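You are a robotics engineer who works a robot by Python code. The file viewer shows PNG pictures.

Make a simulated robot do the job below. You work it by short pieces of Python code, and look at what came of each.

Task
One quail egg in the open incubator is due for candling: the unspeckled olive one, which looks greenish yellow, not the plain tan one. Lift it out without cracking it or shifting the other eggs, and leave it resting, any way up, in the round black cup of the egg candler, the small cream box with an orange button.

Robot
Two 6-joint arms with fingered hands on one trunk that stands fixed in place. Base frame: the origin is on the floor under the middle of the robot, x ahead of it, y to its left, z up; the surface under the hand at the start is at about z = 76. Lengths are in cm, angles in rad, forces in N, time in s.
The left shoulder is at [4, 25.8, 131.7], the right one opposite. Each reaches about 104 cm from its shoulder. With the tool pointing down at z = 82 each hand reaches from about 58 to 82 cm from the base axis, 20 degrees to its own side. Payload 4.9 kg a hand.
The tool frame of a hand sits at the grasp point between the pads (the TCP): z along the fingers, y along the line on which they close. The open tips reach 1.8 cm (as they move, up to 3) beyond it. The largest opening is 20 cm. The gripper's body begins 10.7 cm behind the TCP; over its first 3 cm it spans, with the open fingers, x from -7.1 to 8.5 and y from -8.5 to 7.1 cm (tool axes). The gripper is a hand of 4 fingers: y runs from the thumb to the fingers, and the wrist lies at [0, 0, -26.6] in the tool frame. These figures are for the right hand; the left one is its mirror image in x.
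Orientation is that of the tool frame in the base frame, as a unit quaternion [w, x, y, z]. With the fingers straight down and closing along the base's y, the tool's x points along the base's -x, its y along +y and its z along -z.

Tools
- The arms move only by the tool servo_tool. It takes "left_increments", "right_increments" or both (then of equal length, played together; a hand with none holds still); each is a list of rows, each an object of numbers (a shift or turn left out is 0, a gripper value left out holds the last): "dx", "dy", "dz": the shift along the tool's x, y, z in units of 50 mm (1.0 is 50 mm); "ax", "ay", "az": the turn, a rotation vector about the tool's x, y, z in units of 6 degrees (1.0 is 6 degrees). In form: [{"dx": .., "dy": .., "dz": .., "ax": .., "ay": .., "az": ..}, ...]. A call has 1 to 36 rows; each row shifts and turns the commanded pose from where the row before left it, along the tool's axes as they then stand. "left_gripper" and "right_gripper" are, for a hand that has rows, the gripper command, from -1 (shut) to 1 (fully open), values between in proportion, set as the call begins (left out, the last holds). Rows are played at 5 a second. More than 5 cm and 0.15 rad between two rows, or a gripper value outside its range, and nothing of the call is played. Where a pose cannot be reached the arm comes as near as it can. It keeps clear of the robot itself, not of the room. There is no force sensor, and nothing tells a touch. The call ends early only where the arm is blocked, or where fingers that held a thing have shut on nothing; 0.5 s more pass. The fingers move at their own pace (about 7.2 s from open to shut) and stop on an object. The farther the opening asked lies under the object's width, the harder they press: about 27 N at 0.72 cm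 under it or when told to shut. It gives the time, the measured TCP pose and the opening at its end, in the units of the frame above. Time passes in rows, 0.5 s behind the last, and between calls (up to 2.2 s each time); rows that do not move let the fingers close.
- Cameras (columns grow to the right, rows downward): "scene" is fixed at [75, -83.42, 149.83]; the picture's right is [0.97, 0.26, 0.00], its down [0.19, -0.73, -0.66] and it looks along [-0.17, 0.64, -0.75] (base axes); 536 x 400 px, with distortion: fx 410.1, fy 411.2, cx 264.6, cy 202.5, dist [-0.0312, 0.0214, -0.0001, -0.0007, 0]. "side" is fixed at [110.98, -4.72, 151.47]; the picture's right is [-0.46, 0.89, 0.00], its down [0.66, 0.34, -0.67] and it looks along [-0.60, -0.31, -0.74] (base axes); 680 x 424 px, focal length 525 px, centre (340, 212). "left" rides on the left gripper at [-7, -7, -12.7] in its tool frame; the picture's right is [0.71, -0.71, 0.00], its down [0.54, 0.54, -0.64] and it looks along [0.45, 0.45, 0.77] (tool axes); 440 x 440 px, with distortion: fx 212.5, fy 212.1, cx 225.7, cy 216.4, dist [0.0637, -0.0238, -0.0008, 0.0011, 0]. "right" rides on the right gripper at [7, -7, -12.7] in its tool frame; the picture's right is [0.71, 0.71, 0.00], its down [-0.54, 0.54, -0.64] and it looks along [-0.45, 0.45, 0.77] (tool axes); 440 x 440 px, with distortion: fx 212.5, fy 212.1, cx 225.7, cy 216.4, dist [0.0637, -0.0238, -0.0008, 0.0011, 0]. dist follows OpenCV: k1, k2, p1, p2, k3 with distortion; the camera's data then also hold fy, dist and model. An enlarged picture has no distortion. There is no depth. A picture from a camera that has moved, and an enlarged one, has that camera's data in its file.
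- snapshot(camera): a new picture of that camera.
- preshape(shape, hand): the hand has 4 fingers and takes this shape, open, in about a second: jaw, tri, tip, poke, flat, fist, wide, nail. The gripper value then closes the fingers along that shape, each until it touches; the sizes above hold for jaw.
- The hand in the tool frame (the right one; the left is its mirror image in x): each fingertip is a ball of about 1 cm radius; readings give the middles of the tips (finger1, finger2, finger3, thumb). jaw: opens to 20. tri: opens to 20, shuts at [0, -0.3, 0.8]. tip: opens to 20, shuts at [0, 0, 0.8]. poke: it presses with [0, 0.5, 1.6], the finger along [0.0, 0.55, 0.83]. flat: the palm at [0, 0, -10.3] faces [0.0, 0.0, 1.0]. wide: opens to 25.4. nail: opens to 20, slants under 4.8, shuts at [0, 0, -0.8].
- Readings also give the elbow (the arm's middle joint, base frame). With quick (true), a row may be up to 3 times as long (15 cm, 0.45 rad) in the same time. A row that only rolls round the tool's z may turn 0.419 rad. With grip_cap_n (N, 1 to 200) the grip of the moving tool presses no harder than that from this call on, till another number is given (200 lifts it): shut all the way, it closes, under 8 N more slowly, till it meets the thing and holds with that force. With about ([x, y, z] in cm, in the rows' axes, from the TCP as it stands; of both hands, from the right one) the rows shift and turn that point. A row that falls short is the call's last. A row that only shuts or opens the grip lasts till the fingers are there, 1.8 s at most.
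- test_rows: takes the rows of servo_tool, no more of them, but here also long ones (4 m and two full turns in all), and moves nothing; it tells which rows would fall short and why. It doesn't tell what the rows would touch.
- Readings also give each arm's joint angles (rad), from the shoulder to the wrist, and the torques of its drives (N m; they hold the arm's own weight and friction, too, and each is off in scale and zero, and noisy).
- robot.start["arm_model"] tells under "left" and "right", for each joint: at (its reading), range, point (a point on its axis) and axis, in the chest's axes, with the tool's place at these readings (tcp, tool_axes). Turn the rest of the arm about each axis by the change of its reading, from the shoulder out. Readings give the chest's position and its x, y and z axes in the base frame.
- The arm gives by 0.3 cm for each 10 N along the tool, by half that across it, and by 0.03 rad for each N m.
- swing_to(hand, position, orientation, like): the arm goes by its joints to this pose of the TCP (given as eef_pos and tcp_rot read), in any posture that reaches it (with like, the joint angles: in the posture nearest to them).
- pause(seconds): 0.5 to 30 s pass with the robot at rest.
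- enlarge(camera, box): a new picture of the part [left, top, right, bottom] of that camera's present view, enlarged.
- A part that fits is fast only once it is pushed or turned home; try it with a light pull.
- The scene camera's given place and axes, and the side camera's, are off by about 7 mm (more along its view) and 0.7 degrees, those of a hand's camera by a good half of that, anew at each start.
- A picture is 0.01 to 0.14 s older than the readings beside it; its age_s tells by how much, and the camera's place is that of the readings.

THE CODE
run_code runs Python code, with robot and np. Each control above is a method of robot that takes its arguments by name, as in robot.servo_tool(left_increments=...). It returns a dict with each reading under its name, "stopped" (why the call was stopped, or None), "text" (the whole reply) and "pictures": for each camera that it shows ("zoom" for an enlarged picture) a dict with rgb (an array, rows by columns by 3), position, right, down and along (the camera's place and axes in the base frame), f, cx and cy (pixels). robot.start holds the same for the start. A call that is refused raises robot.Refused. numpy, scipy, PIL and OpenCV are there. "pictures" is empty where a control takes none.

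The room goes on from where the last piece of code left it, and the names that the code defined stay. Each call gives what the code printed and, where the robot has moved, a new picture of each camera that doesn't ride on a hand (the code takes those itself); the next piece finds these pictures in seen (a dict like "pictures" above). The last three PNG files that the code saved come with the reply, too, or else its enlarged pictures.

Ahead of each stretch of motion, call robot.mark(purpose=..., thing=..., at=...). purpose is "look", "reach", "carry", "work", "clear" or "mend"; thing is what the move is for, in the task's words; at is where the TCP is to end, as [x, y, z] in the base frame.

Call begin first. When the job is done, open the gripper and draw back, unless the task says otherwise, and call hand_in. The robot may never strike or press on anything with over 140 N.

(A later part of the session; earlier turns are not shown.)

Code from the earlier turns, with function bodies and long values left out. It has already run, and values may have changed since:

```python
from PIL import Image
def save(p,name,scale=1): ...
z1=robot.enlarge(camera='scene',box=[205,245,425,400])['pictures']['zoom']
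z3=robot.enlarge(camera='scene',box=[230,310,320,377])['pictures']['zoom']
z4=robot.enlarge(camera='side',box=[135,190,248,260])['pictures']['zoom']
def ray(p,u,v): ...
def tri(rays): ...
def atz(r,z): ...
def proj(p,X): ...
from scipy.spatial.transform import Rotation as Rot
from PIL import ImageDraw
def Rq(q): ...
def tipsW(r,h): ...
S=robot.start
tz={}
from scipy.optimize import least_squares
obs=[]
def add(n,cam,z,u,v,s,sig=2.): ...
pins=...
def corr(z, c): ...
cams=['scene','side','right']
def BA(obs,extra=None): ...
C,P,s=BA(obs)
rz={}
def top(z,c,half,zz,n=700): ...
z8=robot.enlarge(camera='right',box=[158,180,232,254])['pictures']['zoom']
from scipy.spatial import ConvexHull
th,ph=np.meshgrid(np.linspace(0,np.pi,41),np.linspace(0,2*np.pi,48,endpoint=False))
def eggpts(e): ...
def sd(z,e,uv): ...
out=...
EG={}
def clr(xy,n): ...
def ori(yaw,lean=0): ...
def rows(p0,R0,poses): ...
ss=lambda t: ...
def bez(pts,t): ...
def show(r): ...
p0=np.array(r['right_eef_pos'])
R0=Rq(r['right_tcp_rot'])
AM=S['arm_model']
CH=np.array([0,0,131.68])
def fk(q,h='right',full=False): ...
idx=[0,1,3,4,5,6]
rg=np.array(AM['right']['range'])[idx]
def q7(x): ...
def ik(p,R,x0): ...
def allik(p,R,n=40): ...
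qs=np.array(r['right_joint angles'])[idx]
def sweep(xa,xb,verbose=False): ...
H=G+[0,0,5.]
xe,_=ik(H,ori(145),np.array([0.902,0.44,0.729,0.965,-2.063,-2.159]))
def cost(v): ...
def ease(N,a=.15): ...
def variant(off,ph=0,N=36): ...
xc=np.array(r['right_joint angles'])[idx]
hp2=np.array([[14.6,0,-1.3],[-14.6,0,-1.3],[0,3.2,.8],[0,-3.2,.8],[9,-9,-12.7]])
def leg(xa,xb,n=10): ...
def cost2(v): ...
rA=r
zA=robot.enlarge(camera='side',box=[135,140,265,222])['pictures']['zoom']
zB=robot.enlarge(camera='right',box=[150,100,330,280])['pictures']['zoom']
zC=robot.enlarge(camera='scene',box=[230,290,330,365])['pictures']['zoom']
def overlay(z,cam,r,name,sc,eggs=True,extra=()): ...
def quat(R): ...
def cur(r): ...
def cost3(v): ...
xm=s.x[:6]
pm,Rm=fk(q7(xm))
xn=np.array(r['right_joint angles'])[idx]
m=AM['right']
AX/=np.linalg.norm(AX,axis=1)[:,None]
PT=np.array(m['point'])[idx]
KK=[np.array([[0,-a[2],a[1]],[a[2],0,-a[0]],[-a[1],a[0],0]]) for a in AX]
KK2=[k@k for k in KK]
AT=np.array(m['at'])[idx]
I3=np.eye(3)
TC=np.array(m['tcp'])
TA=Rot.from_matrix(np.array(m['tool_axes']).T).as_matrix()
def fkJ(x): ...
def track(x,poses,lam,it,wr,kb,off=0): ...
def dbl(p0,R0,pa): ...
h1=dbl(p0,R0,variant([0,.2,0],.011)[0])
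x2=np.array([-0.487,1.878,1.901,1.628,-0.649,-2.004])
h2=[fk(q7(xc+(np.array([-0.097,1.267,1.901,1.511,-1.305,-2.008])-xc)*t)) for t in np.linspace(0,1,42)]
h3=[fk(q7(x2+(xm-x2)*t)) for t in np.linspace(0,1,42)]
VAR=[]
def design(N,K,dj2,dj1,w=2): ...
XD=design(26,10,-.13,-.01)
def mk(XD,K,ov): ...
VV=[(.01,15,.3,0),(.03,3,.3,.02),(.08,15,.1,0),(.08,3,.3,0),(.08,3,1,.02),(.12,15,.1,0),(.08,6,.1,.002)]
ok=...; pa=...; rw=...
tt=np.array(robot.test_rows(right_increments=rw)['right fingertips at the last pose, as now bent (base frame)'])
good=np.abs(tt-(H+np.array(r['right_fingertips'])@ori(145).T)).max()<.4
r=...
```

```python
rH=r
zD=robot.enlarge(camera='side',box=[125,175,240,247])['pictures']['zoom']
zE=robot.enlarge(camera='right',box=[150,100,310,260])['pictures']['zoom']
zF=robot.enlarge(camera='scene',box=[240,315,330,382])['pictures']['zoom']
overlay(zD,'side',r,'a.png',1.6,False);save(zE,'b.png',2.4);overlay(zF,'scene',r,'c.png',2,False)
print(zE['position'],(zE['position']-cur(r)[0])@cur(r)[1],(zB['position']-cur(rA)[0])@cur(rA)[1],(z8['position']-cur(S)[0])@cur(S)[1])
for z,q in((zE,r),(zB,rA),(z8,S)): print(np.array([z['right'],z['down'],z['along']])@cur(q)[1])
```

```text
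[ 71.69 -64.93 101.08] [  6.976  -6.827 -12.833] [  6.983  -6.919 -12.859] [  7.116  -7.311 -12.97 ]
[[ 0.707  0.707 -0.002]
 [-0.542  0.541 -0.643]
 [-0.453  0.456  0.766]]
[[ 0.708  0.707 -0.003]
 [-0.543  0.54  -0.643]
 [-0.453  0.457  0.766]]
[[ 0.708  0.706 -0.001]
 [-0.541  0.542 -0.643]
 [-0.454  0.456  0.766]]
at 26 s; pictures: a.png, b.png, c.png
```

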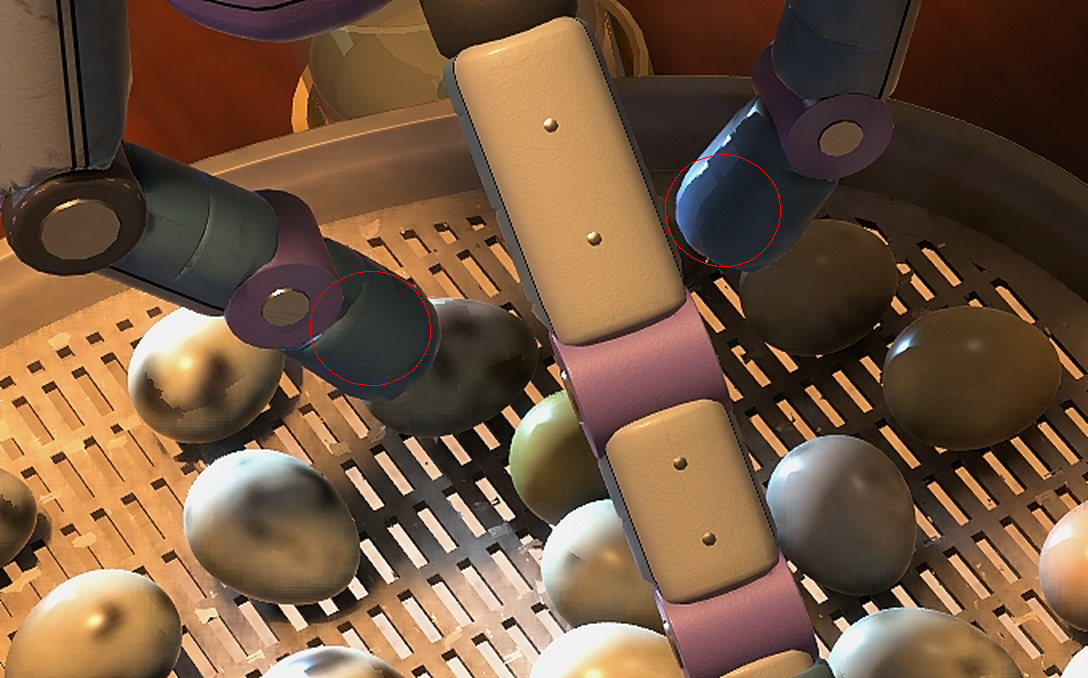

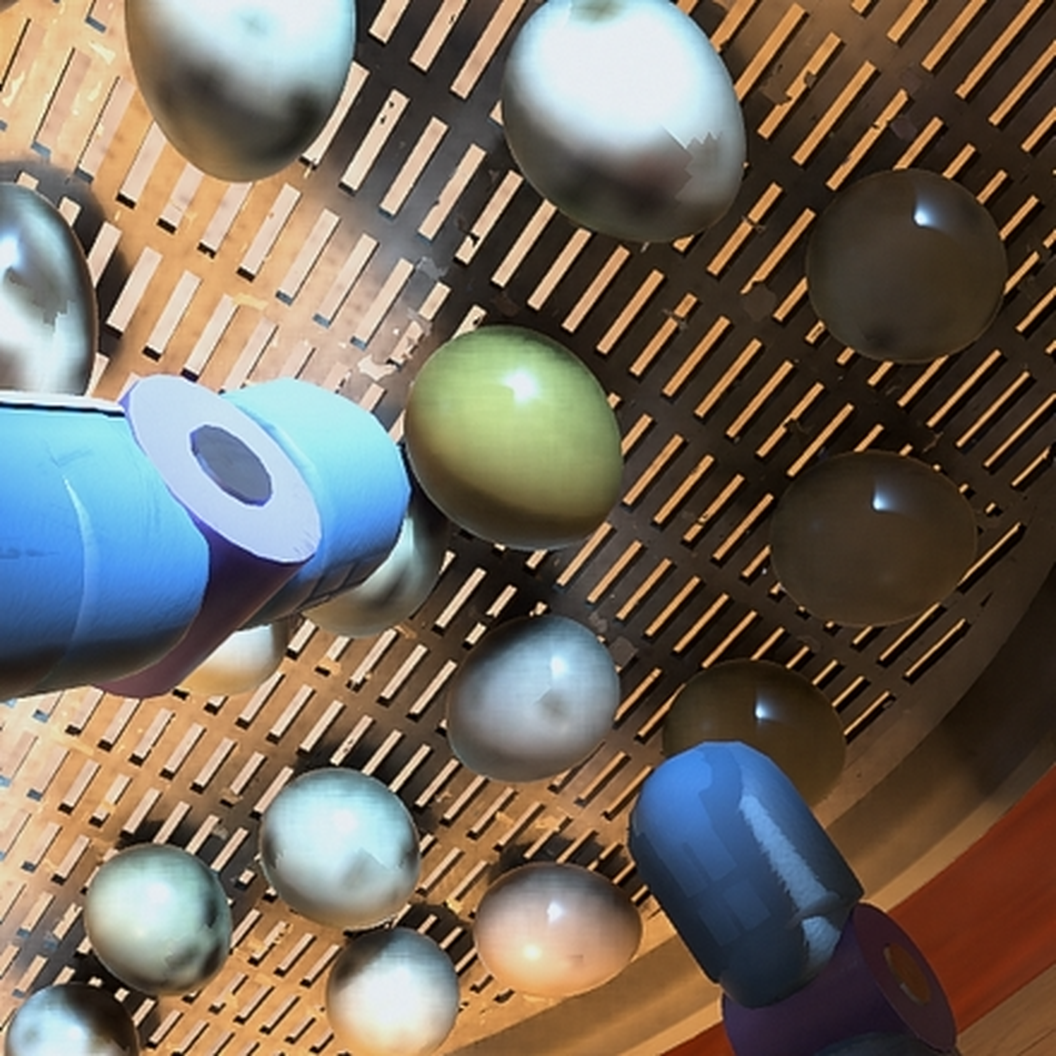

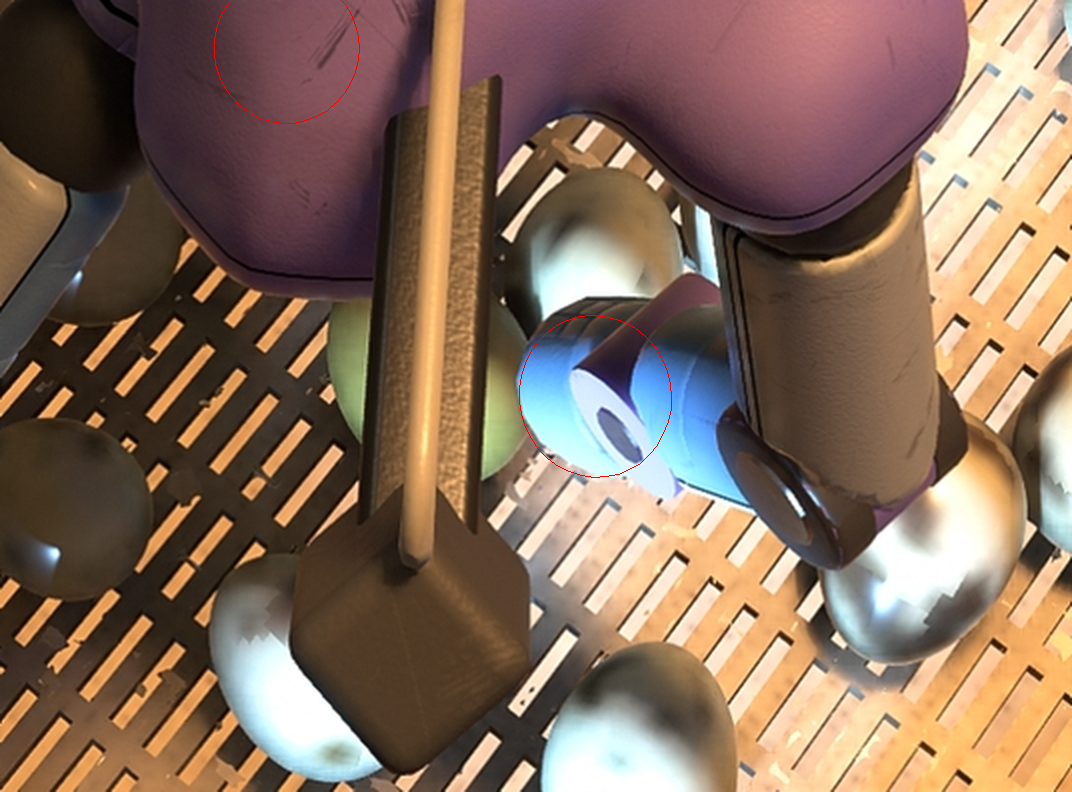

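```python
MA=np.array([[.7071,.7071,0],[-.5417,.5417,-.6428],[-.4545,.4545,.766]]).T;MP=np.array([7,-7,-12.8])
views={'S':cur(S),'A':cur(rA),'H':cur(rH)}
def handcam(z,pose,c):
    p,R=pose;q=dict(z);q['position']=p+R@MP;q['right'],q['down'],q['along']=(R@MA).T;return corr(q,c)
sil=[]
for n,o in out.items():
    for q,(cam,vw,z,s_) in zip(o,(('scene',0,z3,2),('side',0,z4,1.6),('right','S',z8,2.4))): sil.append((n,cam,vw,z,(np.array(q)+.5)/s_-.5))
for n,q in dict(O=[(406,425),(420,372),(455,338),(500,325),(555,340),(600,385),(623,460),(612,510),(580,540),(535,549),(475,533),(428,490)],
 P=[(447,710),(465,660),(505,625),(555,614),(600,633),(621,690),(603,738),(565,770),(520,781),(470,763)],
 T2=[(770,535),(795,480),(870,450),(945,478),(977,540),(950,595),(870,626),(798,595)],
 T3=[(806,265),(835,197),(910,169),(980,200),(1007,265),(980,330),(905,363),(835,333)],
 W1=[(503,100),(515,35),(535,5),(680,10),(725,65),(747,145),(725,210),(655,243),(575,220),(525,168)],
 W2=[(126,10),(140,90),(180,155),(245,181),(305,157),(342,95),(356,20)]).items(): sil.append((n,'right','H',zE,(np.array(q)+.5)/2.4-.5))
sil.append(('N1','right','H',zE,(np.array([(315,622),(360,638),(410,616),(440,570)])+.5)/2.4-.5))
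obs2=[(n,c,'S',z,u,v,s_) for n,c,z,u,v,s_ in obs if n not in EG]
for n,(u,v) in dict(W1=(515.5,153.5),T3=(750.5,298),T2=(729.5,534.5),P=(441,644.5),E5=(281.5,757.5),O=(425,415)).items(): obs2.append((n,'right','A',zB,(u+.5)/2.4-.5,(v+.5)/2.4-.5,2.))
obs2.append(('E5','right','H',zE,340/2.4-.3,848.5/2.4-.3,2.))
pin2=[('side','H',zD,1.6,-1,-1,285,307),('side','H',zD,1.6,-1,1,840,138),('right','H',zE,2.4,1,-1,231,464),('right','H',zE,2.4,1,1,906,972),('scene','H',zF,2,1,-1,619,436),
('side','A',zA,1.6,-1,-1,213,385),('right','A',zB,2.4,1,-1,207,412),('right','A',zB,2.4,1,1,808,865),('scene','A',zC,2,1,-1,486,573)]
pinS=[(0,373,143),(1,806-440,345),(2,151,783-440),(3,544-440,594-440)]
en=list(EG);pn=sorted({o[0] for o in obs2}-set(en))
def unpack(x):
    Cn={c:x[6*i:6*i+6] for i,c in enumerate(cams)}
    dv=x[18:36].reshape(3,6);Vw={k:(views[k][0]+d[:3],Rot.from_rotvec(d[3:]).as_matrix()@views[k][1]) for k,d in zip(views,dv)}
    E=dict(zip(en,x[41:41+8*len(en)].reshape(-1,8)));Pn=dict(zip(pn,x[41+8*len(en):].reshape(-1,3)));Pn.update({n:e[:3] for n,e in E.items()})
    return Cn,dv,Vw,x[36:41],E,Pn
def res2(x):
    Cn,dv,Vw,(h,w,rr,yp,zp),E,Pn=unpack(x);o=[]
    cam=lambda c,vw,z: handcam(z,Vw[vw],Cn[c]) if c=='right' else corr(z,Cn[c])
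    for c in cams:
        k=.7 if c=='right' else 1
        o+=[Cn[c][:3]/(np.array([.45,.45,.9])*k),Cn[c][3:]/(.008*k)]
    o+=[dv[:,:3].ravel()/.1,dv[:,3:].ravel()/.002,[(h-2.5)/.3,(w-1.15)/.2,rr/.4]]
    for n,c,vw,z,uv in sil:
        zz=cam(c,vw,z);o.append(sd(zz,E[n],uv)/zz['f']*np.linalg.norm(E[n][:3]-zz['position'])/.03)
    for e in E.values(): o.append([(e[7]-.1)/.04,(e[4]-.2)/.15])
    for n,c,vw,z,u,v,s_ in obs2: o.append((proj(cam(c,vw,z),Pn[n])-[u,v])/s_)
    def pe(zz,Y,uv,sg): return (proj(zz,Y)-uv)/zz['f']*((Y-zz['position'])@zz['along'])/sg
    for c,vw,z,s_,sx,sy,u,v in pin2:
        p,R=Vw[vw];o.append(pe(cam(c,vw,z),p+R@[sx*w,sy*yp,zp],(np.array([u,v])+.5)/s_-.5,.04))
    L=[(c,hd,i,tz[(c,hd,i)][0],tz[(c,hd,i)][2]+u/2,tz[(c,hd,i)][3]+v/2) for (c,hd,i),(u,v) in pins.items()]+[('right','right',i,rz[i],u,v) for i,u,v in pinS]
    for c,hd,i,z,u,v in L:
        p,R=Vw['S'] if hd=='right' else (np.array(S['left_eef_pos']),Rq(S['left_tcp_rot']));zz=cam(c,'S',z)
        t=np.array(S[hd+'_fingertips'][i]);t[2]=0;t=np.round(t/np.linalg.norm(t));X=p+R@(t*10.98+[0,0,.8])
        l=R@np.cross([0,0,1],t);l*=np.sign(l@(zz['position']-X))
        o.append(pe(zz,X-R[:,2]*h+l*w+R@t*rr,[u,v],.05 if hd=='right' else .12))
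    return np.concatenate(o)
x0=np.r_[np.concatenate([C[c] for c in cams]),np.zeros(18),2.6,1.1,-.3,4.3,-1.4,np.concatenate([EG[n] for n in en]),np.concatenate([P[n] for n in pn])]
s=least_squares(res2,x0,loss='soft_l1',max_nfev=14,x_scale='jac')
Cn,dv,Vw,pp_,E2,P2=unpack(s.x);print(s.cost,len(s.fun),np.abs(s.fun).max());print(Cn,dv,pp_,sep='\n');print(s.fun[-50:].round(1))
for n in E2: print(n,E2[n],np.degrees(E2[n][3:5]).round(0),'tool',(E2[n][:3]-Vw['H'][0])@Vw['H'][1])
for n in ('lens','rim','btn','pc','T','E4'): print(n,P2[n])
```

```text
104.11244411739183 439 15.864517899676548
{'scene': array([ 0.003, -0.594,  0.912,  0.004,  0.01 ,  0.002]), 'side': array([ 0.14 ,  0.125, -0.195, -0.   , -0.004, -0.   ]), 'right': array([-0.321, -0.174,  0.834,  0.001, -0.001,  0.009])}
[[-0.063 -0.228  0.035  0.     0.002  0.001]
 [ 0.047  0.135 -0.004 -0.     0.001  0.   ]
 [-0.028  0.016 -0.029 -0.001 -0.003 -0.001]]
[ 2.624  1.017 -0.323  4.578 -1.45 ]
[ -0.1   1.5 -15.9  -2.8   0.5  -1.5  -5.2   1.3   1.    0.4   0.4  -0.1   0.4  -1.4  -5.5   1.1  -0.5   0.4  -0.3  -0.4  -0.2   0.3  -0.2  -0.
   0.   -0.2   0.1  -0.5   0.6  -0.1   0.1   0.2   0.2   0.2   1.2  -0.1   0.1  -0.   -0.4   0.4   0.7   0.4   0.2  -0.    1.7  -1.2 -12.    2.1
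   2.    1. ]
O [ 70.091 -55.483  82.275   2.346   0.33    1.821   1.385   0.111] [134.  19.] tool [ 0.141 -0.167  5.956]
N1 [ 72.14  -53.444  82.09    1.531   0.329   1.706   1.276   0.092] [88. 19.] tool [-2.704 -0.675  6.143]
P [ 69.154 -50.934  82.082   1.094   0.225   1.621   1.261   0.105] [63. 13.] tool [-3.047  3.211  6.149]
W1 [ 69.552 -59.852  82.076   2.568   0.198   1.693   1.284   0.073] [147.  11.] tool [ 4.029 -2.232  6.153]
T2 [ 64.615 -54.781  82.104   3.011   0.417   1.663   1.265   0.125] [173.  24.] tool [2.708 4.721 6.123]
T3 [ 65.503 -58.634  81.975   2.724   0.466   1.492   1.153   0.091] [156.  27.] tool [5.355 1.783 6.252]
W2 [ 74.219 -59.999  82.127   1.48    0.251   1.696   1.29    0.106] [85. 14.] tool [ 1.471 -6.138  6.105]
lens [ 82.581 -20.594  79.3  ]
rim [ 82.579 -20.596  80.408]
btn [ 77.747 -18.438  79.576]
pc [ 76.105 -10.585  76.063]
T [ 65.313 -50.824  82.162]
E4 [ 77.316 -56.025  82.219]
at 26 s; pictures: none, as the robot has not moved
```

```python
pin2_all=list(pin2);pin2=[p for p in pin2_all if p[5]==-1];pinS=[p for p in pinS if p[0]!=2]
s=least_squares(res2,s.x,loss='soft_l1',max_nfev=10,x_scale='jac')
Cn,dv,Vw,pp_,E2,P2=unpack(s.x);print(s.cost,np.abs(s.fun).max());print(Cn,dv,pp_,sep='\n');print(s.fun[-40:].round(1))
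for n in E2: print(n,E2[n],'tool',(E2[n][:3]-Vw['H'][0])@Vw['H'][1])
camf=lambda c,vw,z: handcam(z,Vw[vw],Cn[c]) if c=='right' else corr(z,Cn[c])
for c,vw,z,s_,sx,sy,u,v in pin2_all+[('side','H',zD,1.6,-1.2,-1,80,224)]:
    o,d=ray(camf(c,vw,z),(u+.5)/s_-.5,(v+.5)/s_-.5);p,R=Vw[vw];o=(o-p)@R;d=d@R
    print(c,vw,sy,[(o+d*(sx*w-o[0])/d[0]).round(2) for w in (1.0,1.2)])
def caps(a,b,rad=1.):
    U=np.c_[np.sin(th).ravel()*np.cos(ph).ravel(),np.sin(th).ravel()*np.sin(ph).ravel(),np.cos(th).ravel()]*rad
    return np.vstack([a+U,b+U])
def ov2(zz,name,sc,bodies):
    im=Image.fromarray(zz['rgb']);im=im.resize((int(im.width*sc),int(im.height*sc)),Image.LANCZOS);d=ImageDraw.Draw(im)
    for B,col in bodies:
        uv=(proj(zz,B)+.5)*sc-.5;v=list(ConvexHull(uv).vertices);d.line([tuple(uv[i]) for i in v+v[:1]],fill=col)
    im.save(name)
p,R=Vw['H']
B=[(eggpts(e),'lime') for e in E2.values()]+[(p+caps(np.array([0,sy*3.19,.8]),np.array([0,sy*3.19,.8]))@R.T,'red') for sy in(1,-1)]
ov2(camf('side','H',zD),'a.png',1.6,B);ov2(camf('right','H',zE),'b.png',2.4,B)
zG=robot.enlarge(camera='side',box=[105,140,245,270])['pictures']['zoom'];save(zG,'c.png',2)
```

```text
58.21482194836776 2.3035713100745387
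{'scene': array([-0.037, -0.648,  0.986,  0.003,  0.01 ,  0.002]), 'side': array([ 0.213,  0.136, -0.145, -0.001, -0.004,  0.   ]), 'right': array([-0.218, -0.19 ,  0.931,  0.001, -0.003,  0.006])}
[[-0.088 -0.197  0.016 -0.     0.001 -0.   ]
 [ 0.083  0.133  0.005  0.     0.001 -0.   ]
 [ 0.032  0.004  0.018  0.    -0.001 -0.001]]
[ 2.582  1.002 -0.332  4.479 -1.412]
[ 0.1 -0.3  1.3 -0.3  0.9 -0.3 -0.1 -0.2 -0.5 -0.  -0.  -0.4 -0.   0.2  0.2 -0.2  0.2 -0.3 -0.1 -0.1  0.4 -0.2 -0.1 -0.  -0.   0.1  0.8 -0.2 -0.1
 -0.1 -0.6  0.1  1.   0.3 -0.1 -0.4  0.4 -0.3 -0.1  0.2]
O [ 70.078 -55.451  82.23    2.348   0.33    1.821   1.385   0.111] tool [ 0.144 -0.094  6.048]
N1 [ 72.126 -53.415  82.043   1.53    0.33    1.706   1.276   0.089] tool [-2.699 -0.602  6.234]
P [ 69.139 -50.904  82.034   1.092   0.227   1.62    1.261   0.104] tool [-3.04   3.285  6.251]
W1 [ 69.541 -59.82   82.036   2.568   0.198   1.692   1.284   0.072] tool [ 4.03  -2.163  6.238]
T2 [ 64.604 -54.751  82.057   3.013   0.413   1.661   1.266   0.123] tool [2.714 4.79  6.229]
T3 [ 65.493 -58.603  81.932   2.72    0.462   1.491   1.153   0.091] tool [5.358 1.85  6.348]
W2 [ 74.208 -59.964  82.091   1.481   0.258   1.693   1.289   0.107] tool [ 1.468 -6.067  6.175]
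side H -1 [array([-1.  , -4.46, -1.44]), array([-1.2 , -4.46, -1.63])]
side H 1 [array([-1.  ,  5.25, -0.91]), array([-1.2 ,  5.22, -1.1 ])]
right H -1 [array([ 1.  , -4.48, -1.43]), array([ 1.2 , -4.56, -1.81])]
right H 1 [array([ 1.  ,  5.26, -0.88]), array([ 1.2 ,  4.82, -1.28])]
scene H -1 [array([ 1.  , -4.41, -1.24]), array([ 1.2 , -4.57, -1.89])]
side A -1 [array([-1.  , -4.51, -1.41]), array([-1.2 , -4.56, -1.56])]
right A -1 [array([ 1.  , -4.47, -1.42]), array([ 1.2 , -4.56, -1.8 ])]
right A 1 [array([ 1.  ,  5.28, -0.88]), array([ 1.2 ,  4.84, -1.28])]
scene A -1 [array([ 1.  , -4.52, -1.45]), array([ 1.2 , -4.98, -2.26])]
side H -1 [array([-1.2 , -6.94, -4.89]), array([-1.44, -6.93, -5.11])]
at 26 s; pictures: a.png, b.png, c.png
```

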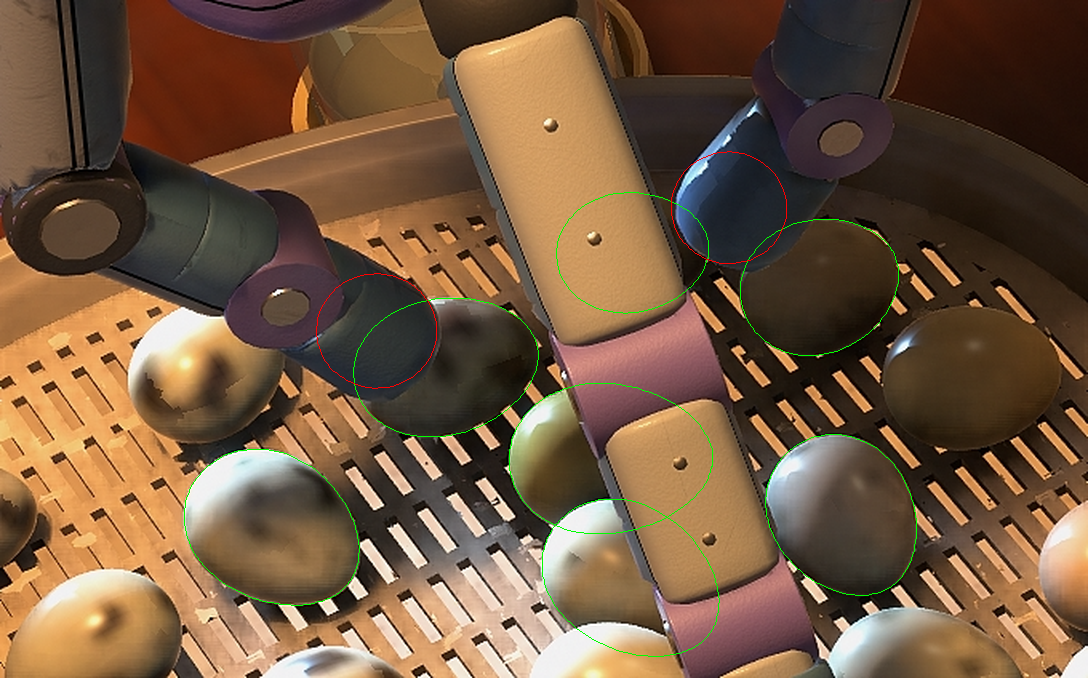

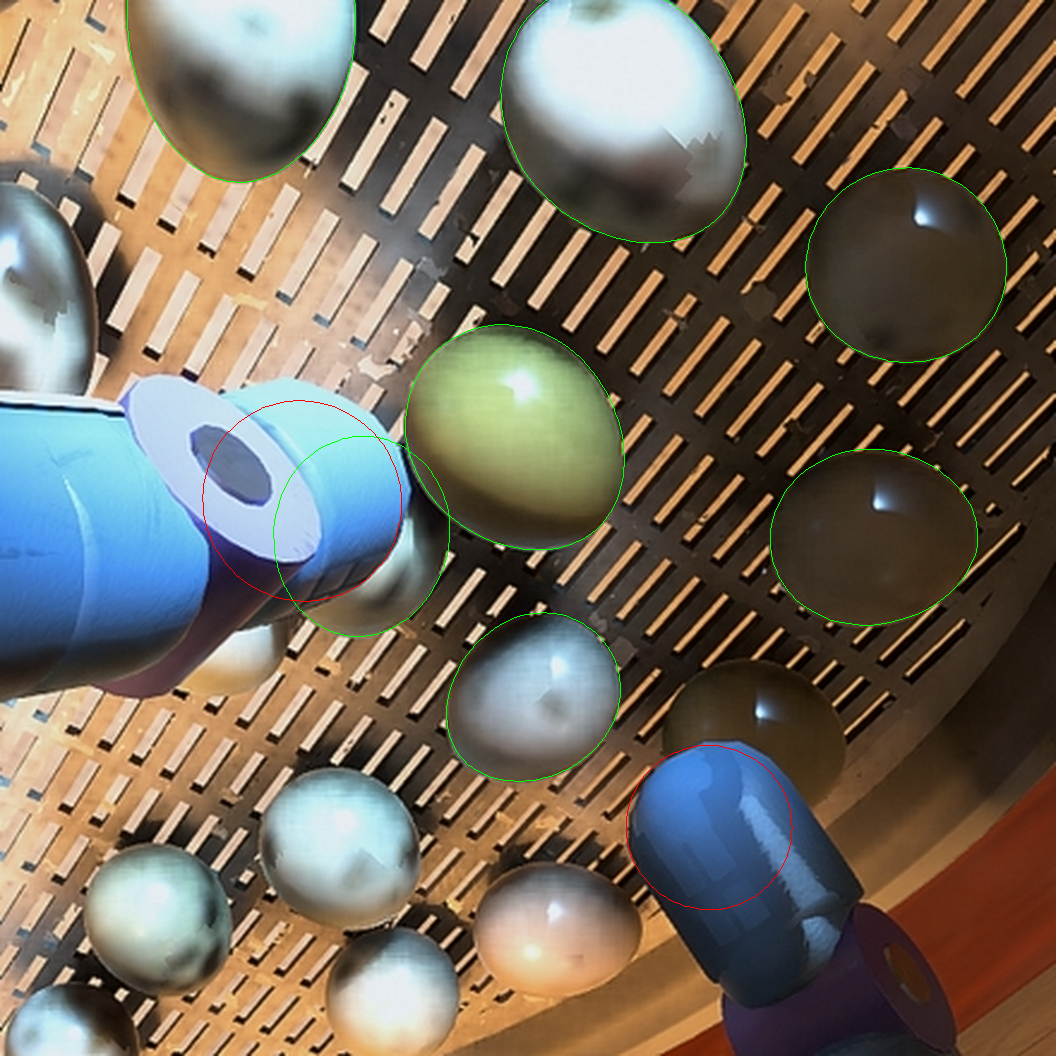

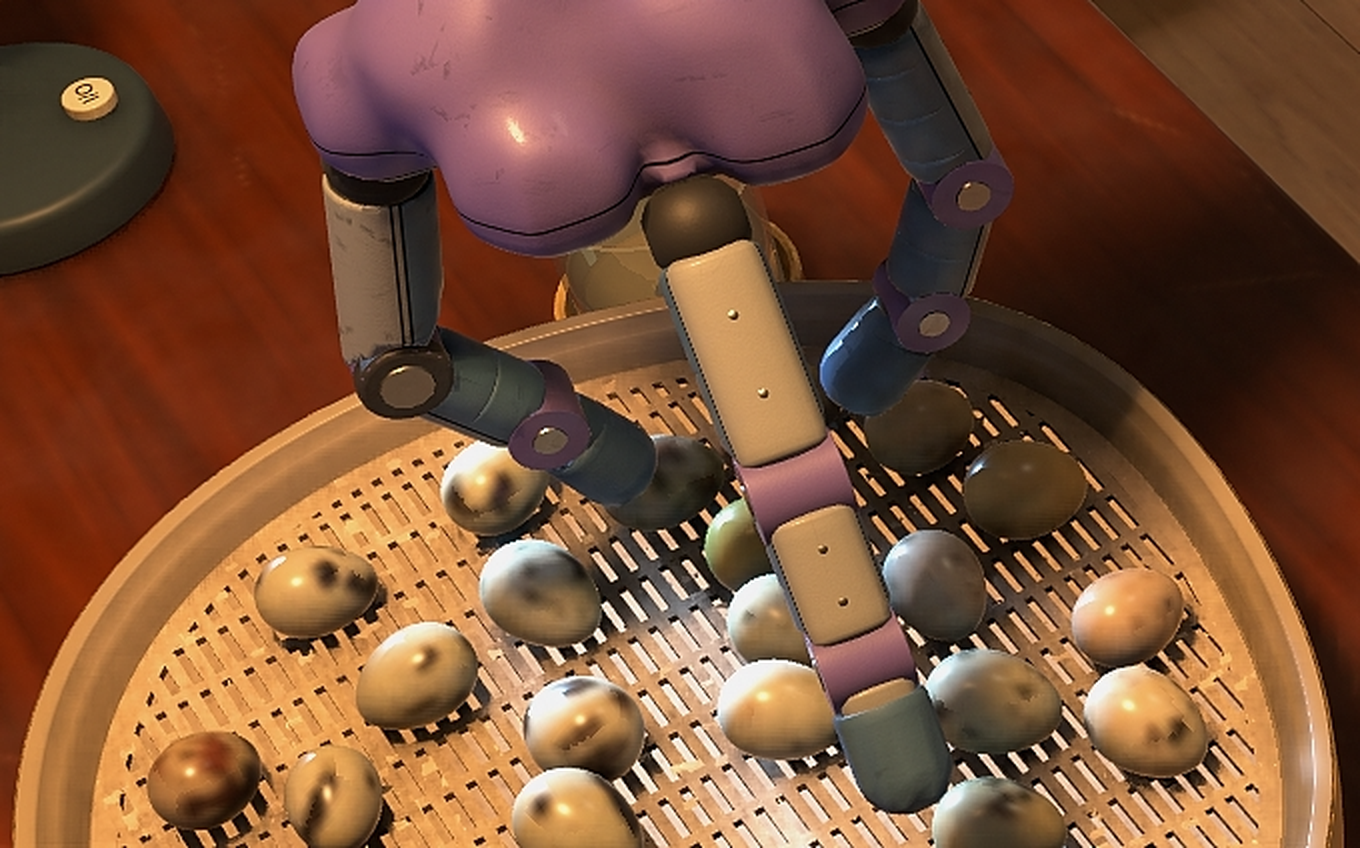

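```python
from scipy.spatial import cKDTree
from scipy.optimize import brentq
def eggfine(e):
    t,f=np.meshgrid(np.linspace(0,np.pi,161),np.linspace(0,2*np.pi,200,endpoint=False));yaw,pit,a,b,k=e[3:]
    s=np.cos(t).ravel();r=b*np.sin(t).ravel()*(1-k*s)
    return e[:3]+np.c_[a*s,r*np.cos(f).ravel(),r*np.sin(f).ravel()]@Rot.from_euler('ZY',[yaw,pit]).as_matrix().T
E3=dict(E2);E3['T']=np.r_[P2['T'],2.6,.3,1.75,1.33,.1];E3['E4']=np.r_[P2['E4'],-1.8,.3,1.8,1.36,.1]
KD={n:cKDTree(eggfine(e)) for n,e in E3.items()}
O=E2['O'][:3];print('tray',{n:round(k.data[:,2].min(),2) for n,k in KD.items()},P2['lens'],P2['rim'])
bot=KD['O'].data[:,2].min()
for dz in (0,.15,.3):
  for yaw in (139,142,145,148):
    R=ori(yaw);c=O+[0,0,dz];cs=[];ns=[];ds=[]
    for sy in (1,-1):
        d=brentq(lambda d:KD['O'].query(c+sy*d*R[:,1])[0]-1,2,4);b=c+sy*d*R[:,1];q=KD['O'].data[KD['O'].query(b)[1]];cs.append(q);ns.append(q-b);ds.append(d)
    L=cs[1]-cs[0];L/=np.linalg.norm(L);ang=np.degrees(np.arccos([ns[0]@L,-ns[1]@L]))
    cl={}
    for sy,pin in ((1,[0,5.26,-.89]),(-1,[0,-4.48,-1.42])):
        for sh in (0,.45):
            seg=c+[0,0,.8]+(np.linspace([0,sy*3.19,.8],pin,10)-[0,sy*sh,0])@R.T
            for n in KD:
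                if n!='O': cl[n]=min(cl.get(n,9),KD[n].query(seg)[0].min()-1.15)
    need=P2['rim'][2]+np.sqrt(1-(np.mean(ds)-2.08)**2)
    print(dz,yaw,np.round(ds,2),ang.round(0),{n:round(float(v),2) for n,v in cl.items() if v<1},'drop',round(need-(c[2]-bot)-P2['lens'][2],2))
cs=corr(z1,Cn['scene'])
for uv in ((266,136),(361,109),(324,187),(296,96)): print(atz(ray(cs,*uv),82.05))
print(O+[0,0,1.]+np.array(r['right_fingertips'])@ori(143).T)
```

```text
tray {'O': np.float64(80.84), 'N1': np.float64(80.75), 'P': np.float64(80.78), 'W1': np.float64(80.75), 'T2': np.float64(80.78), 'T3': np.float64(80.75), 'W2': np.float64(80.81), 'T': np.float64(80.78), 'E4': np.float64(80.82)} [ 82.57  -20.568  79.247] [ 82.567 -20.569  80.356]
0 139 [2.74 2.78] [13.  8.] {'P': 0.09, 'T2': 0.55, 'W2': 0.16, 'T': -0.46} drop 0.45
0 142 [2.73 2.78] [13.  8.] {'N1': 0.9, 'P': 0.27, 'T2': 0.35, 'W2': 0.2, 'T': -0.38} drop 0.46
0 145 [2.72 2.78] [14.  8.] {'N1': 0.79, 'P': 0.44, 'T2': 0.16, 'W2': 0.26, 'T': -0.26} drop 0.46
0 148 [2.71 2.77] [14. 10.] {'N1': 0.68, 'P': 0.6, 'T2': -0.04, 'W2': 0.34, 'T': -0.11} drop 0.47
0.15 139 [2.71 2.79] [17.  5.] {'P': 0.11, 'T2': 0.58, 'W2': 0.24, 'T': -0.35} drop 0.31
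0.15 142 [2.71 2.79] [17.  5.] {'N1': 0.91, 'P': 0.28, 'T2': 0.39, 'W2': 0.27, 'T': -0.27} drop 0.32
0.15 145 [2.7  2.78] [18.  6.] {'N1': 0.8, 'P': 0.45, 'T2': 0.2, 'W2': 0.33, 'T': -0.16} drop 0.32
0.15 148 [2.68 2.78] [19.  7.] {'N1': 0.68, 'P': 0.61, 'T2': 0.01, 'W2': 0.41, 'T': -0.02} drop 0.33
0.3 139 [2.67 2.79] [22.  2.] {'P': 0.13, 'T2': 0.61, 'W2': 0.31, 'T': -0.23} drop 0.18
0.3 142 [2.67 2.78] [21.  3.] {'N1': 0.92, 'P': 0.3, 'T2': 0.43, 'W2': 0.34, 'T': -0.16} drop 0.19
0.3 145 [2.66 2.78] [21.  4.] {'N1': 0.81, 'P': 0.46, 'T2': 0.24, 'W2': 0.4, 'T': -0.06} drop 0.19
0.3 148 [2.65 2.77] [22.  5.] {'N1': 0.69, 'P': 0.63, 'T2': 0.06, 'W2': 0.48, 'T': 0.07} drop 0.2
[ 74.845 -44.839  82.05 ]
[ 81.527 -40.706  82.05 ]
[ 79.633 -47.818  82.05 ]
[ 76.508 -40.848  82.05 ]
[[ 61.276 -67.149  84.56 ]
 [ 67.583 -53.495  82.39 ]
 [ 78.843 -43.787  84.49 ]
 [ 72.598 -57.375  82.44 ]]
at 26 s; pictures: none, as the robot has not moved
```

```python
oT=[(camf('scene',0,z3),2,[(209,35),(222,85),(262,130),(320,151),(375,132),(403,100),(411,60),(398,15)]),
(camf('side',0,z4),1.6,[(804,245),(825,193),(890,170),(955,187),(986,237),(958,288),(880,317),(825,297)]),
(camf('right','S',z8),2.4,[(818,410),(845,340),(900,298),(965,285),(1010,308),(1027,365),(1005,440),(960,490),(905,505),(843,478)]),
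(camf('side','H',zD),1.6,[(884,380),(905,328),(968,306),(1032,323),(1060,370),(1035,421),(958,450),(903,428)])]
f=lambda e:np.r_[np.concatenate([sd(z,e,(np.array(q)+.5)/s_-.5)/z['f']*np.linalg.norm(e[:3]-z['position']) for z,s_,q in oT])/.03,(e[7]-.1)/.05,(e[4]-.2)/.2]
st=least_squares(f,E3['T']);E3['T']=st.x;print(st.x,st.cost);KD['T']=cKDTree(eggfine(st.x))
p,R=Vw['H']
B=[(eggpts(E3['T']),'lime')]+[(p+caps(np.array([0,sy*3.19,.8]),np.array(pin),rad)@R.T,col) for sy,pin in ((1,[0,5.26,-.89]),(-1,[0,-4.48,-1.42])) for rad,col in((1,'red'),(1.2,'cyan'))]
ov2(camf('side','H',zD),'a.png',3,B);Image.open('a.png').crop((380,100,2040,900)).save('a.png')
ov2(camf('right','H',zE),'b.png',2.4,B)
```

```text
[ 65.26  -50.754  82.133   2.68    0.427   1.726   1.346   0.111] 4.394217076439362
at 26 s; pictures: a.png, b.png
```

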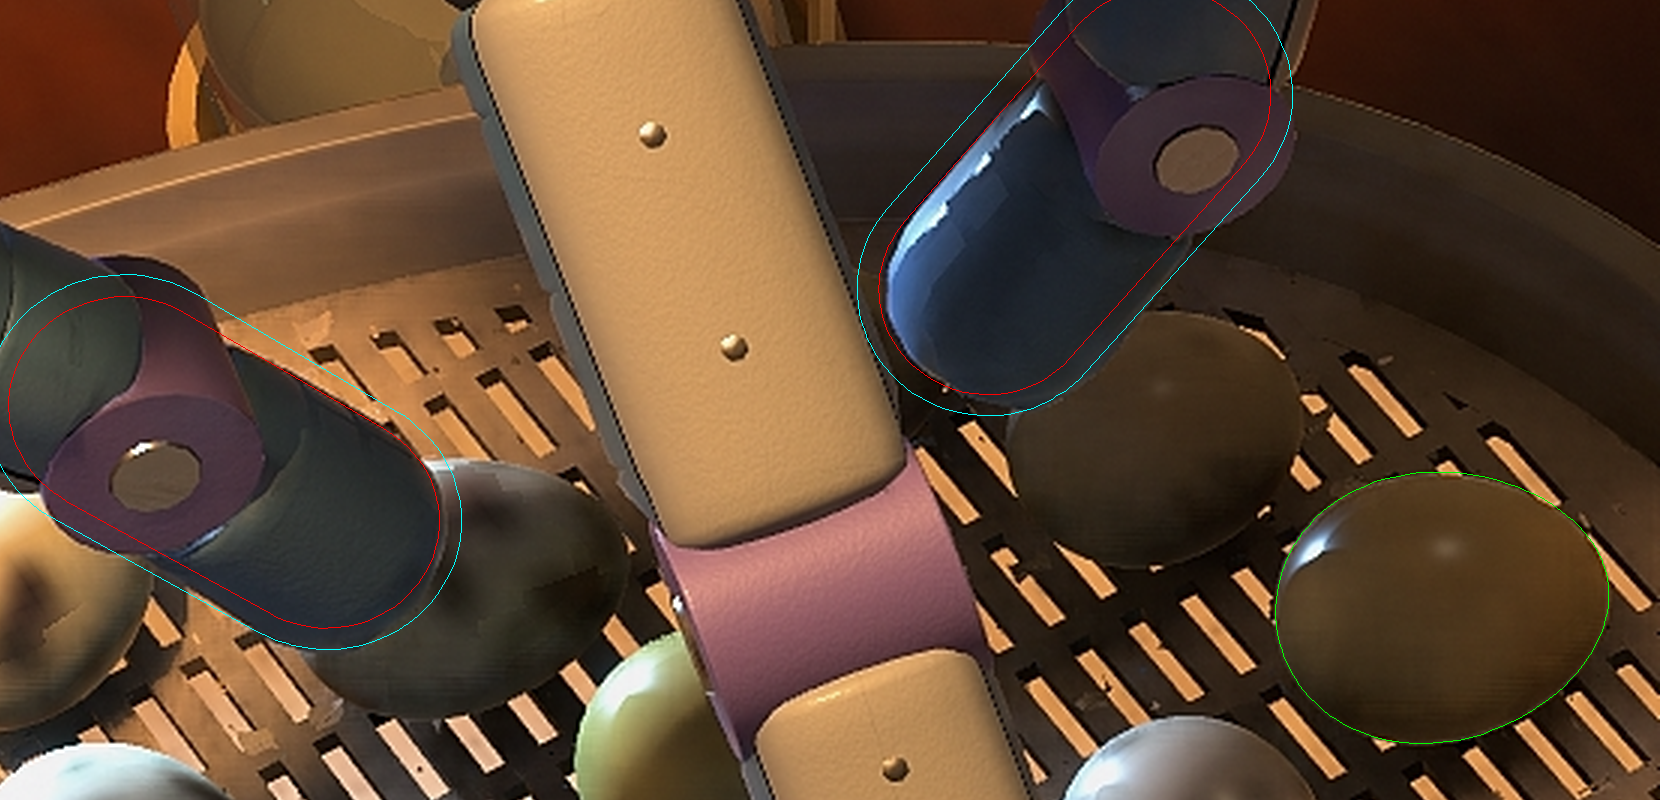

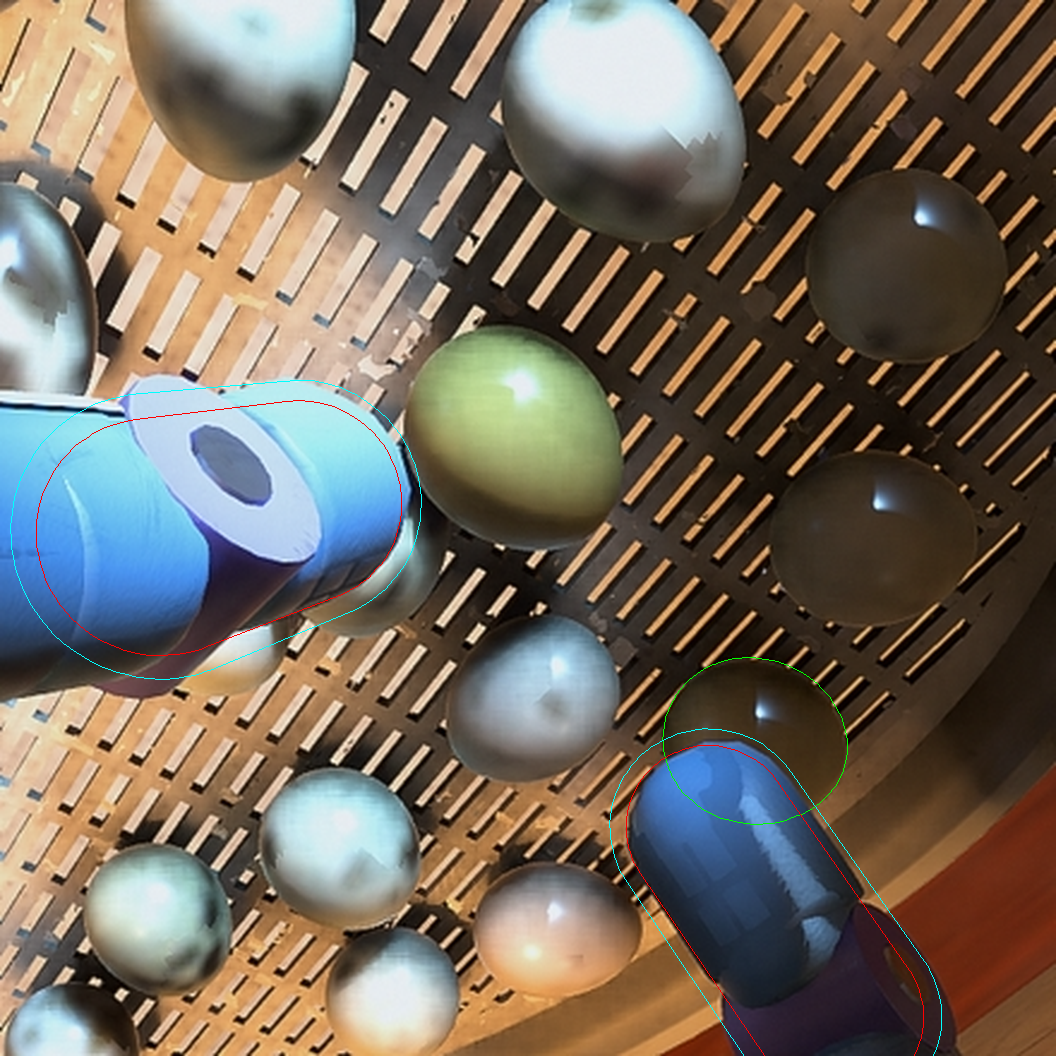

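```python
def evalg(yaw,tx,dz,half,ox=0,ly=0,rad=1.15):
    R=ori(yaw,ly)@Rot.from_rotvec([np.radians(tx),0,0]).as_matrix();c=O+[0,0,dz]+ox*R[:,0];cs=[];ns=[];ds=[]
    for sy in (1,-1):
        d=brentq(lambda d:KD['O'].query(c+sy*d*R[:,1])[0]-1,2,4,xtol=.005);b=c+sy*d*R[:,1];q=KD['O'].data[KD['O'].query(b)[1]];cs.append(q);ns.append((q-b)/np.linalg.norm(q-b));ds.append(d)
    c=c+R[:,1]*(ds[0]-ds[1])/2
    L=cs[1]-cs[0];L/=np.linalg.norm(L);ang=np.degrees(np.arccos([ns[0]@L,-ns[1]@L]));cl={}
    for sy,pin in ((1,[0,5.26,-.89]),(-1,[0,-4.48,-1.42])):
        seg=c+(np.linspace([0,sy*3.19,.8],pin,10)-[0,sy*(3.19-half),.8])@R.T
        for n in KD:
            if n not in('O','T3'): cl[n]=min(cl.get(n,9),KD[n].query(seg)[0].min()-rad)
    return min(cl.values()),ang,{n:round(float(v),2) for n,v in cl.items() if v<.8},np.mean(ds),c-.8*R[:,2],R
for base in (0,180):
  for dz in (.15,.3):
    for tx in (-5,0,4,8):
        b=max(((evalg(y+base,tx,dz,3.0),y) for y in range(140,154,2)),key=lambda t:t[0][0])
        print(base,dz,tx,b[1],round(b[0][0],2),b[0][1].round(0),b[0][2],round(b[0][3],2),'finger2 dz',round(b[0][5][2,1]*2.75,2))
```

```text
0 0.15 -5 148 0.24 [18.  7.] {'P': 0.66, 'T2': 0.24, 'W2': 0.29, 'T': 0.46} 2.7 finger2 dz 0.24
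0 0.15 0 148 0.08 [19.  7.] {'P': 0.62, 'T2': 0.08, 'W2': 0.52, 'T': 0.12} 2.73 finger2 dz 0.0
0 0.15 4 148 -0.17 [17.  6.] {'P': 0.61, 'T2': -0.04, 'W2': 0.68, 'T': -0.17} 2.75 finger2 dz -0.19
0 0.15 8 150 -0.28 [16.  5.] {'P': 0.71, 'T2': -0.28, 'T': -0.28} 2.76 finger2 dz -0.38
0 0.3 -5 148 0.32 [22.  6.] {'P': 0.69, 'T2': 0.32, 'W2': 0.34, 'T': 0.57} 2.68 finger2 dz 0.24
0 0.3 0 148 0.14 [22.  5.] {'P': 0.64, 'T2': 0.14, 'W2': 0.57, 'T': 0.22} 2.71 finger2 dz 0.0
0 0.3 4 148 -0.07 [20.  6.] {'P': 0.61, 'T2': 0.02, 'W2': 0.74, 'T': -0.07} 2.73 finger2 dz -0.19
0 0.3 8 150 -0.23 [18.  7.] {'P': 0.71, 'T2': -0.23, 'T': -0.21} 2.74 finger2 dz -0.38
180 0.15 -5 144 0.28 [ 5. 16.] {'P': 0.39, 'T2': 0.36, 'W2': 0.28, 'T': 0.34} 2.77 finger2 dz 0.24
180 0.15 0 150 0.17 [ 7. 17.] {'P': 0.72, 'T2': 0.18, 'W2': 0.17} 2.72 finger2 dz 0.0
180 0.15 4 152 0.03 [ 8. 19.] {'N1': 0.73, 'T2': 0.2, 'W2': 0.03} 2.69 finger2 dz -0.19
180 0.15 8 152 -0.19 [ 9. 20.] {'N1': 0.74, 'T2': 0.31, 'W2': -0.19, 'E4': 0.79} 2.67 finger2 dz -0.38
180 0.3 -5 144 0.38 [ 4. 19.] {'P': 0.41, 'T2': 0.39, 'W2': 0.38, 'T': 0.42} 2.75 finger2 dz 0.24
180 0.3 0 150 0.23 [ 6. 22.] {'P': 0.74, 'T2': 0.23, 'W2': 0.26} 2.7 finger2 dz 0.0
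180 0.3 4 152 0.11 [ 6. 21.] {'N1': 0.75, 'T2': 0.27, 'W2': 0.11} 2.67 finger2 dz -0.19
180 0.3 8 152 -0.12 [ 6. 22.] {'N1': 0.75, 'T2': 0.37, 'W2': -0.12} 2.65 finger2 dz -0.38
at 26 s; pictures: none, as the robot has not moved
```

```python
for ox in (-.2,-.1,0,.1): print(ox,evalg(148,-5,.2,3.0,ox)[:4])
g=evalg(148,-5,.2,3.0,-.08);GP,GR=g[4],g[5];print(GP)
def slerp(Ra,Rb,t): return Ra@Rot.from_rotvec(t*Rot.from_matrix(Ra.T@Rb).as_rotvec()).as_matrix()
cmd=pa[-1]
def go(path,**k):
    global cmd,r
    r=robot.servo_tool(right_increments=rows(*cmd,path),**k);cmd=path[-1] if r['stopped'] is None else cur(r);show(r);print('cmd',cmd[0])
PG=GP-GR[:,2]*1.3
robot.mark(purpose='reach',thing='olive quail egg',at=GP.tolist())
go([(bez([cmd[0],PG-GR[:,2]*1.5,PG],t),slerp(cmd[1],GR,min(1,t*1.3))) for t in ease(7,.3)],right_gripper=-0.6,grip_cap_n=3)
def look(tag,bodies=None):
    Z=dict(side=robot.enlarge(camera='side',box=[130,190,245,262])['pictures']['zoom'],right=robot.enlarge(camera='right',box=[150,130,310,290])['pictures']['zoom'])
    p,R=cur(r);tp=np.array(r['right_fingertips'])
    B=(bodies if bodies is not None else [(eggpts(e),'lime') for n,e in E3.items() if n!='E4'])+[(p+caps(tp[i],tp[i])@R.T,'red') for i in (1,3)]
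    ov2(corr(Z['side'],Cn['side']),'a.png',1.6,B);ov2(handcam(Z['right'],cur(r),Cn['right']),'b.png',2.4,B)
    return Z
Z1=look('pg')
```

```text
-0.2 (np.float64(0.3979266064249436), array([19.52 , 10.989]), {'N1': 0.74, 'P': 0.47, 'T2': 0.43, 'W2': 0.42, 'T': 0.4}, np.float64(2.6897810946363205))
-0.1 (np.float64(0.3445198190909138), array([19.06 ,  8.397]), {'P': 0.57, 'T2': 0.34, 'W2': 0.36, 'T': 0.45}, np.float64(2.6953019202338586))
0 (np.float64(0.2648062070850852), array([19.468,  5.974]), {'P': 0.66, 'T2': 0.26, 'W2': 0.31, 'T': 0.5}, np.float64(2.6950103591036236))
0.1 (np.float64(0.1870851735976291), array([20.244,  4.607]), {'P': 0.76, 'T2': 0.19, 'W2': 0.26, 'T': 0.55}, np.float64(2.691258517478029))
[ 70.245 -55.461  83.22 ]
None 27.8
eef_pos [70.14, -55.38, 84.72]
tcp_rot [-0.018, -0.487, 0.872, 0.036]
finger_gap 3.98
fingertips [[14.51, 0.04, -1.31], [-0.02, 2.95, 0.73], [-14.5, -0.06, -1.26], [0.04, -2.95, 0.84]]
joint angles [1.15, 0.41, 0.0, 0.227, 0.744, -1.799, -2.435]
joint torques [33.64, 6.28, 1.25, 13.37, -0.19, -0.05, 0.01]
elbow [36.61, -40.59, 120.78]
cmd [ 70.341 -55.521  84.515]
at 28 s; pictures: scene, side, a.png, b.png
```

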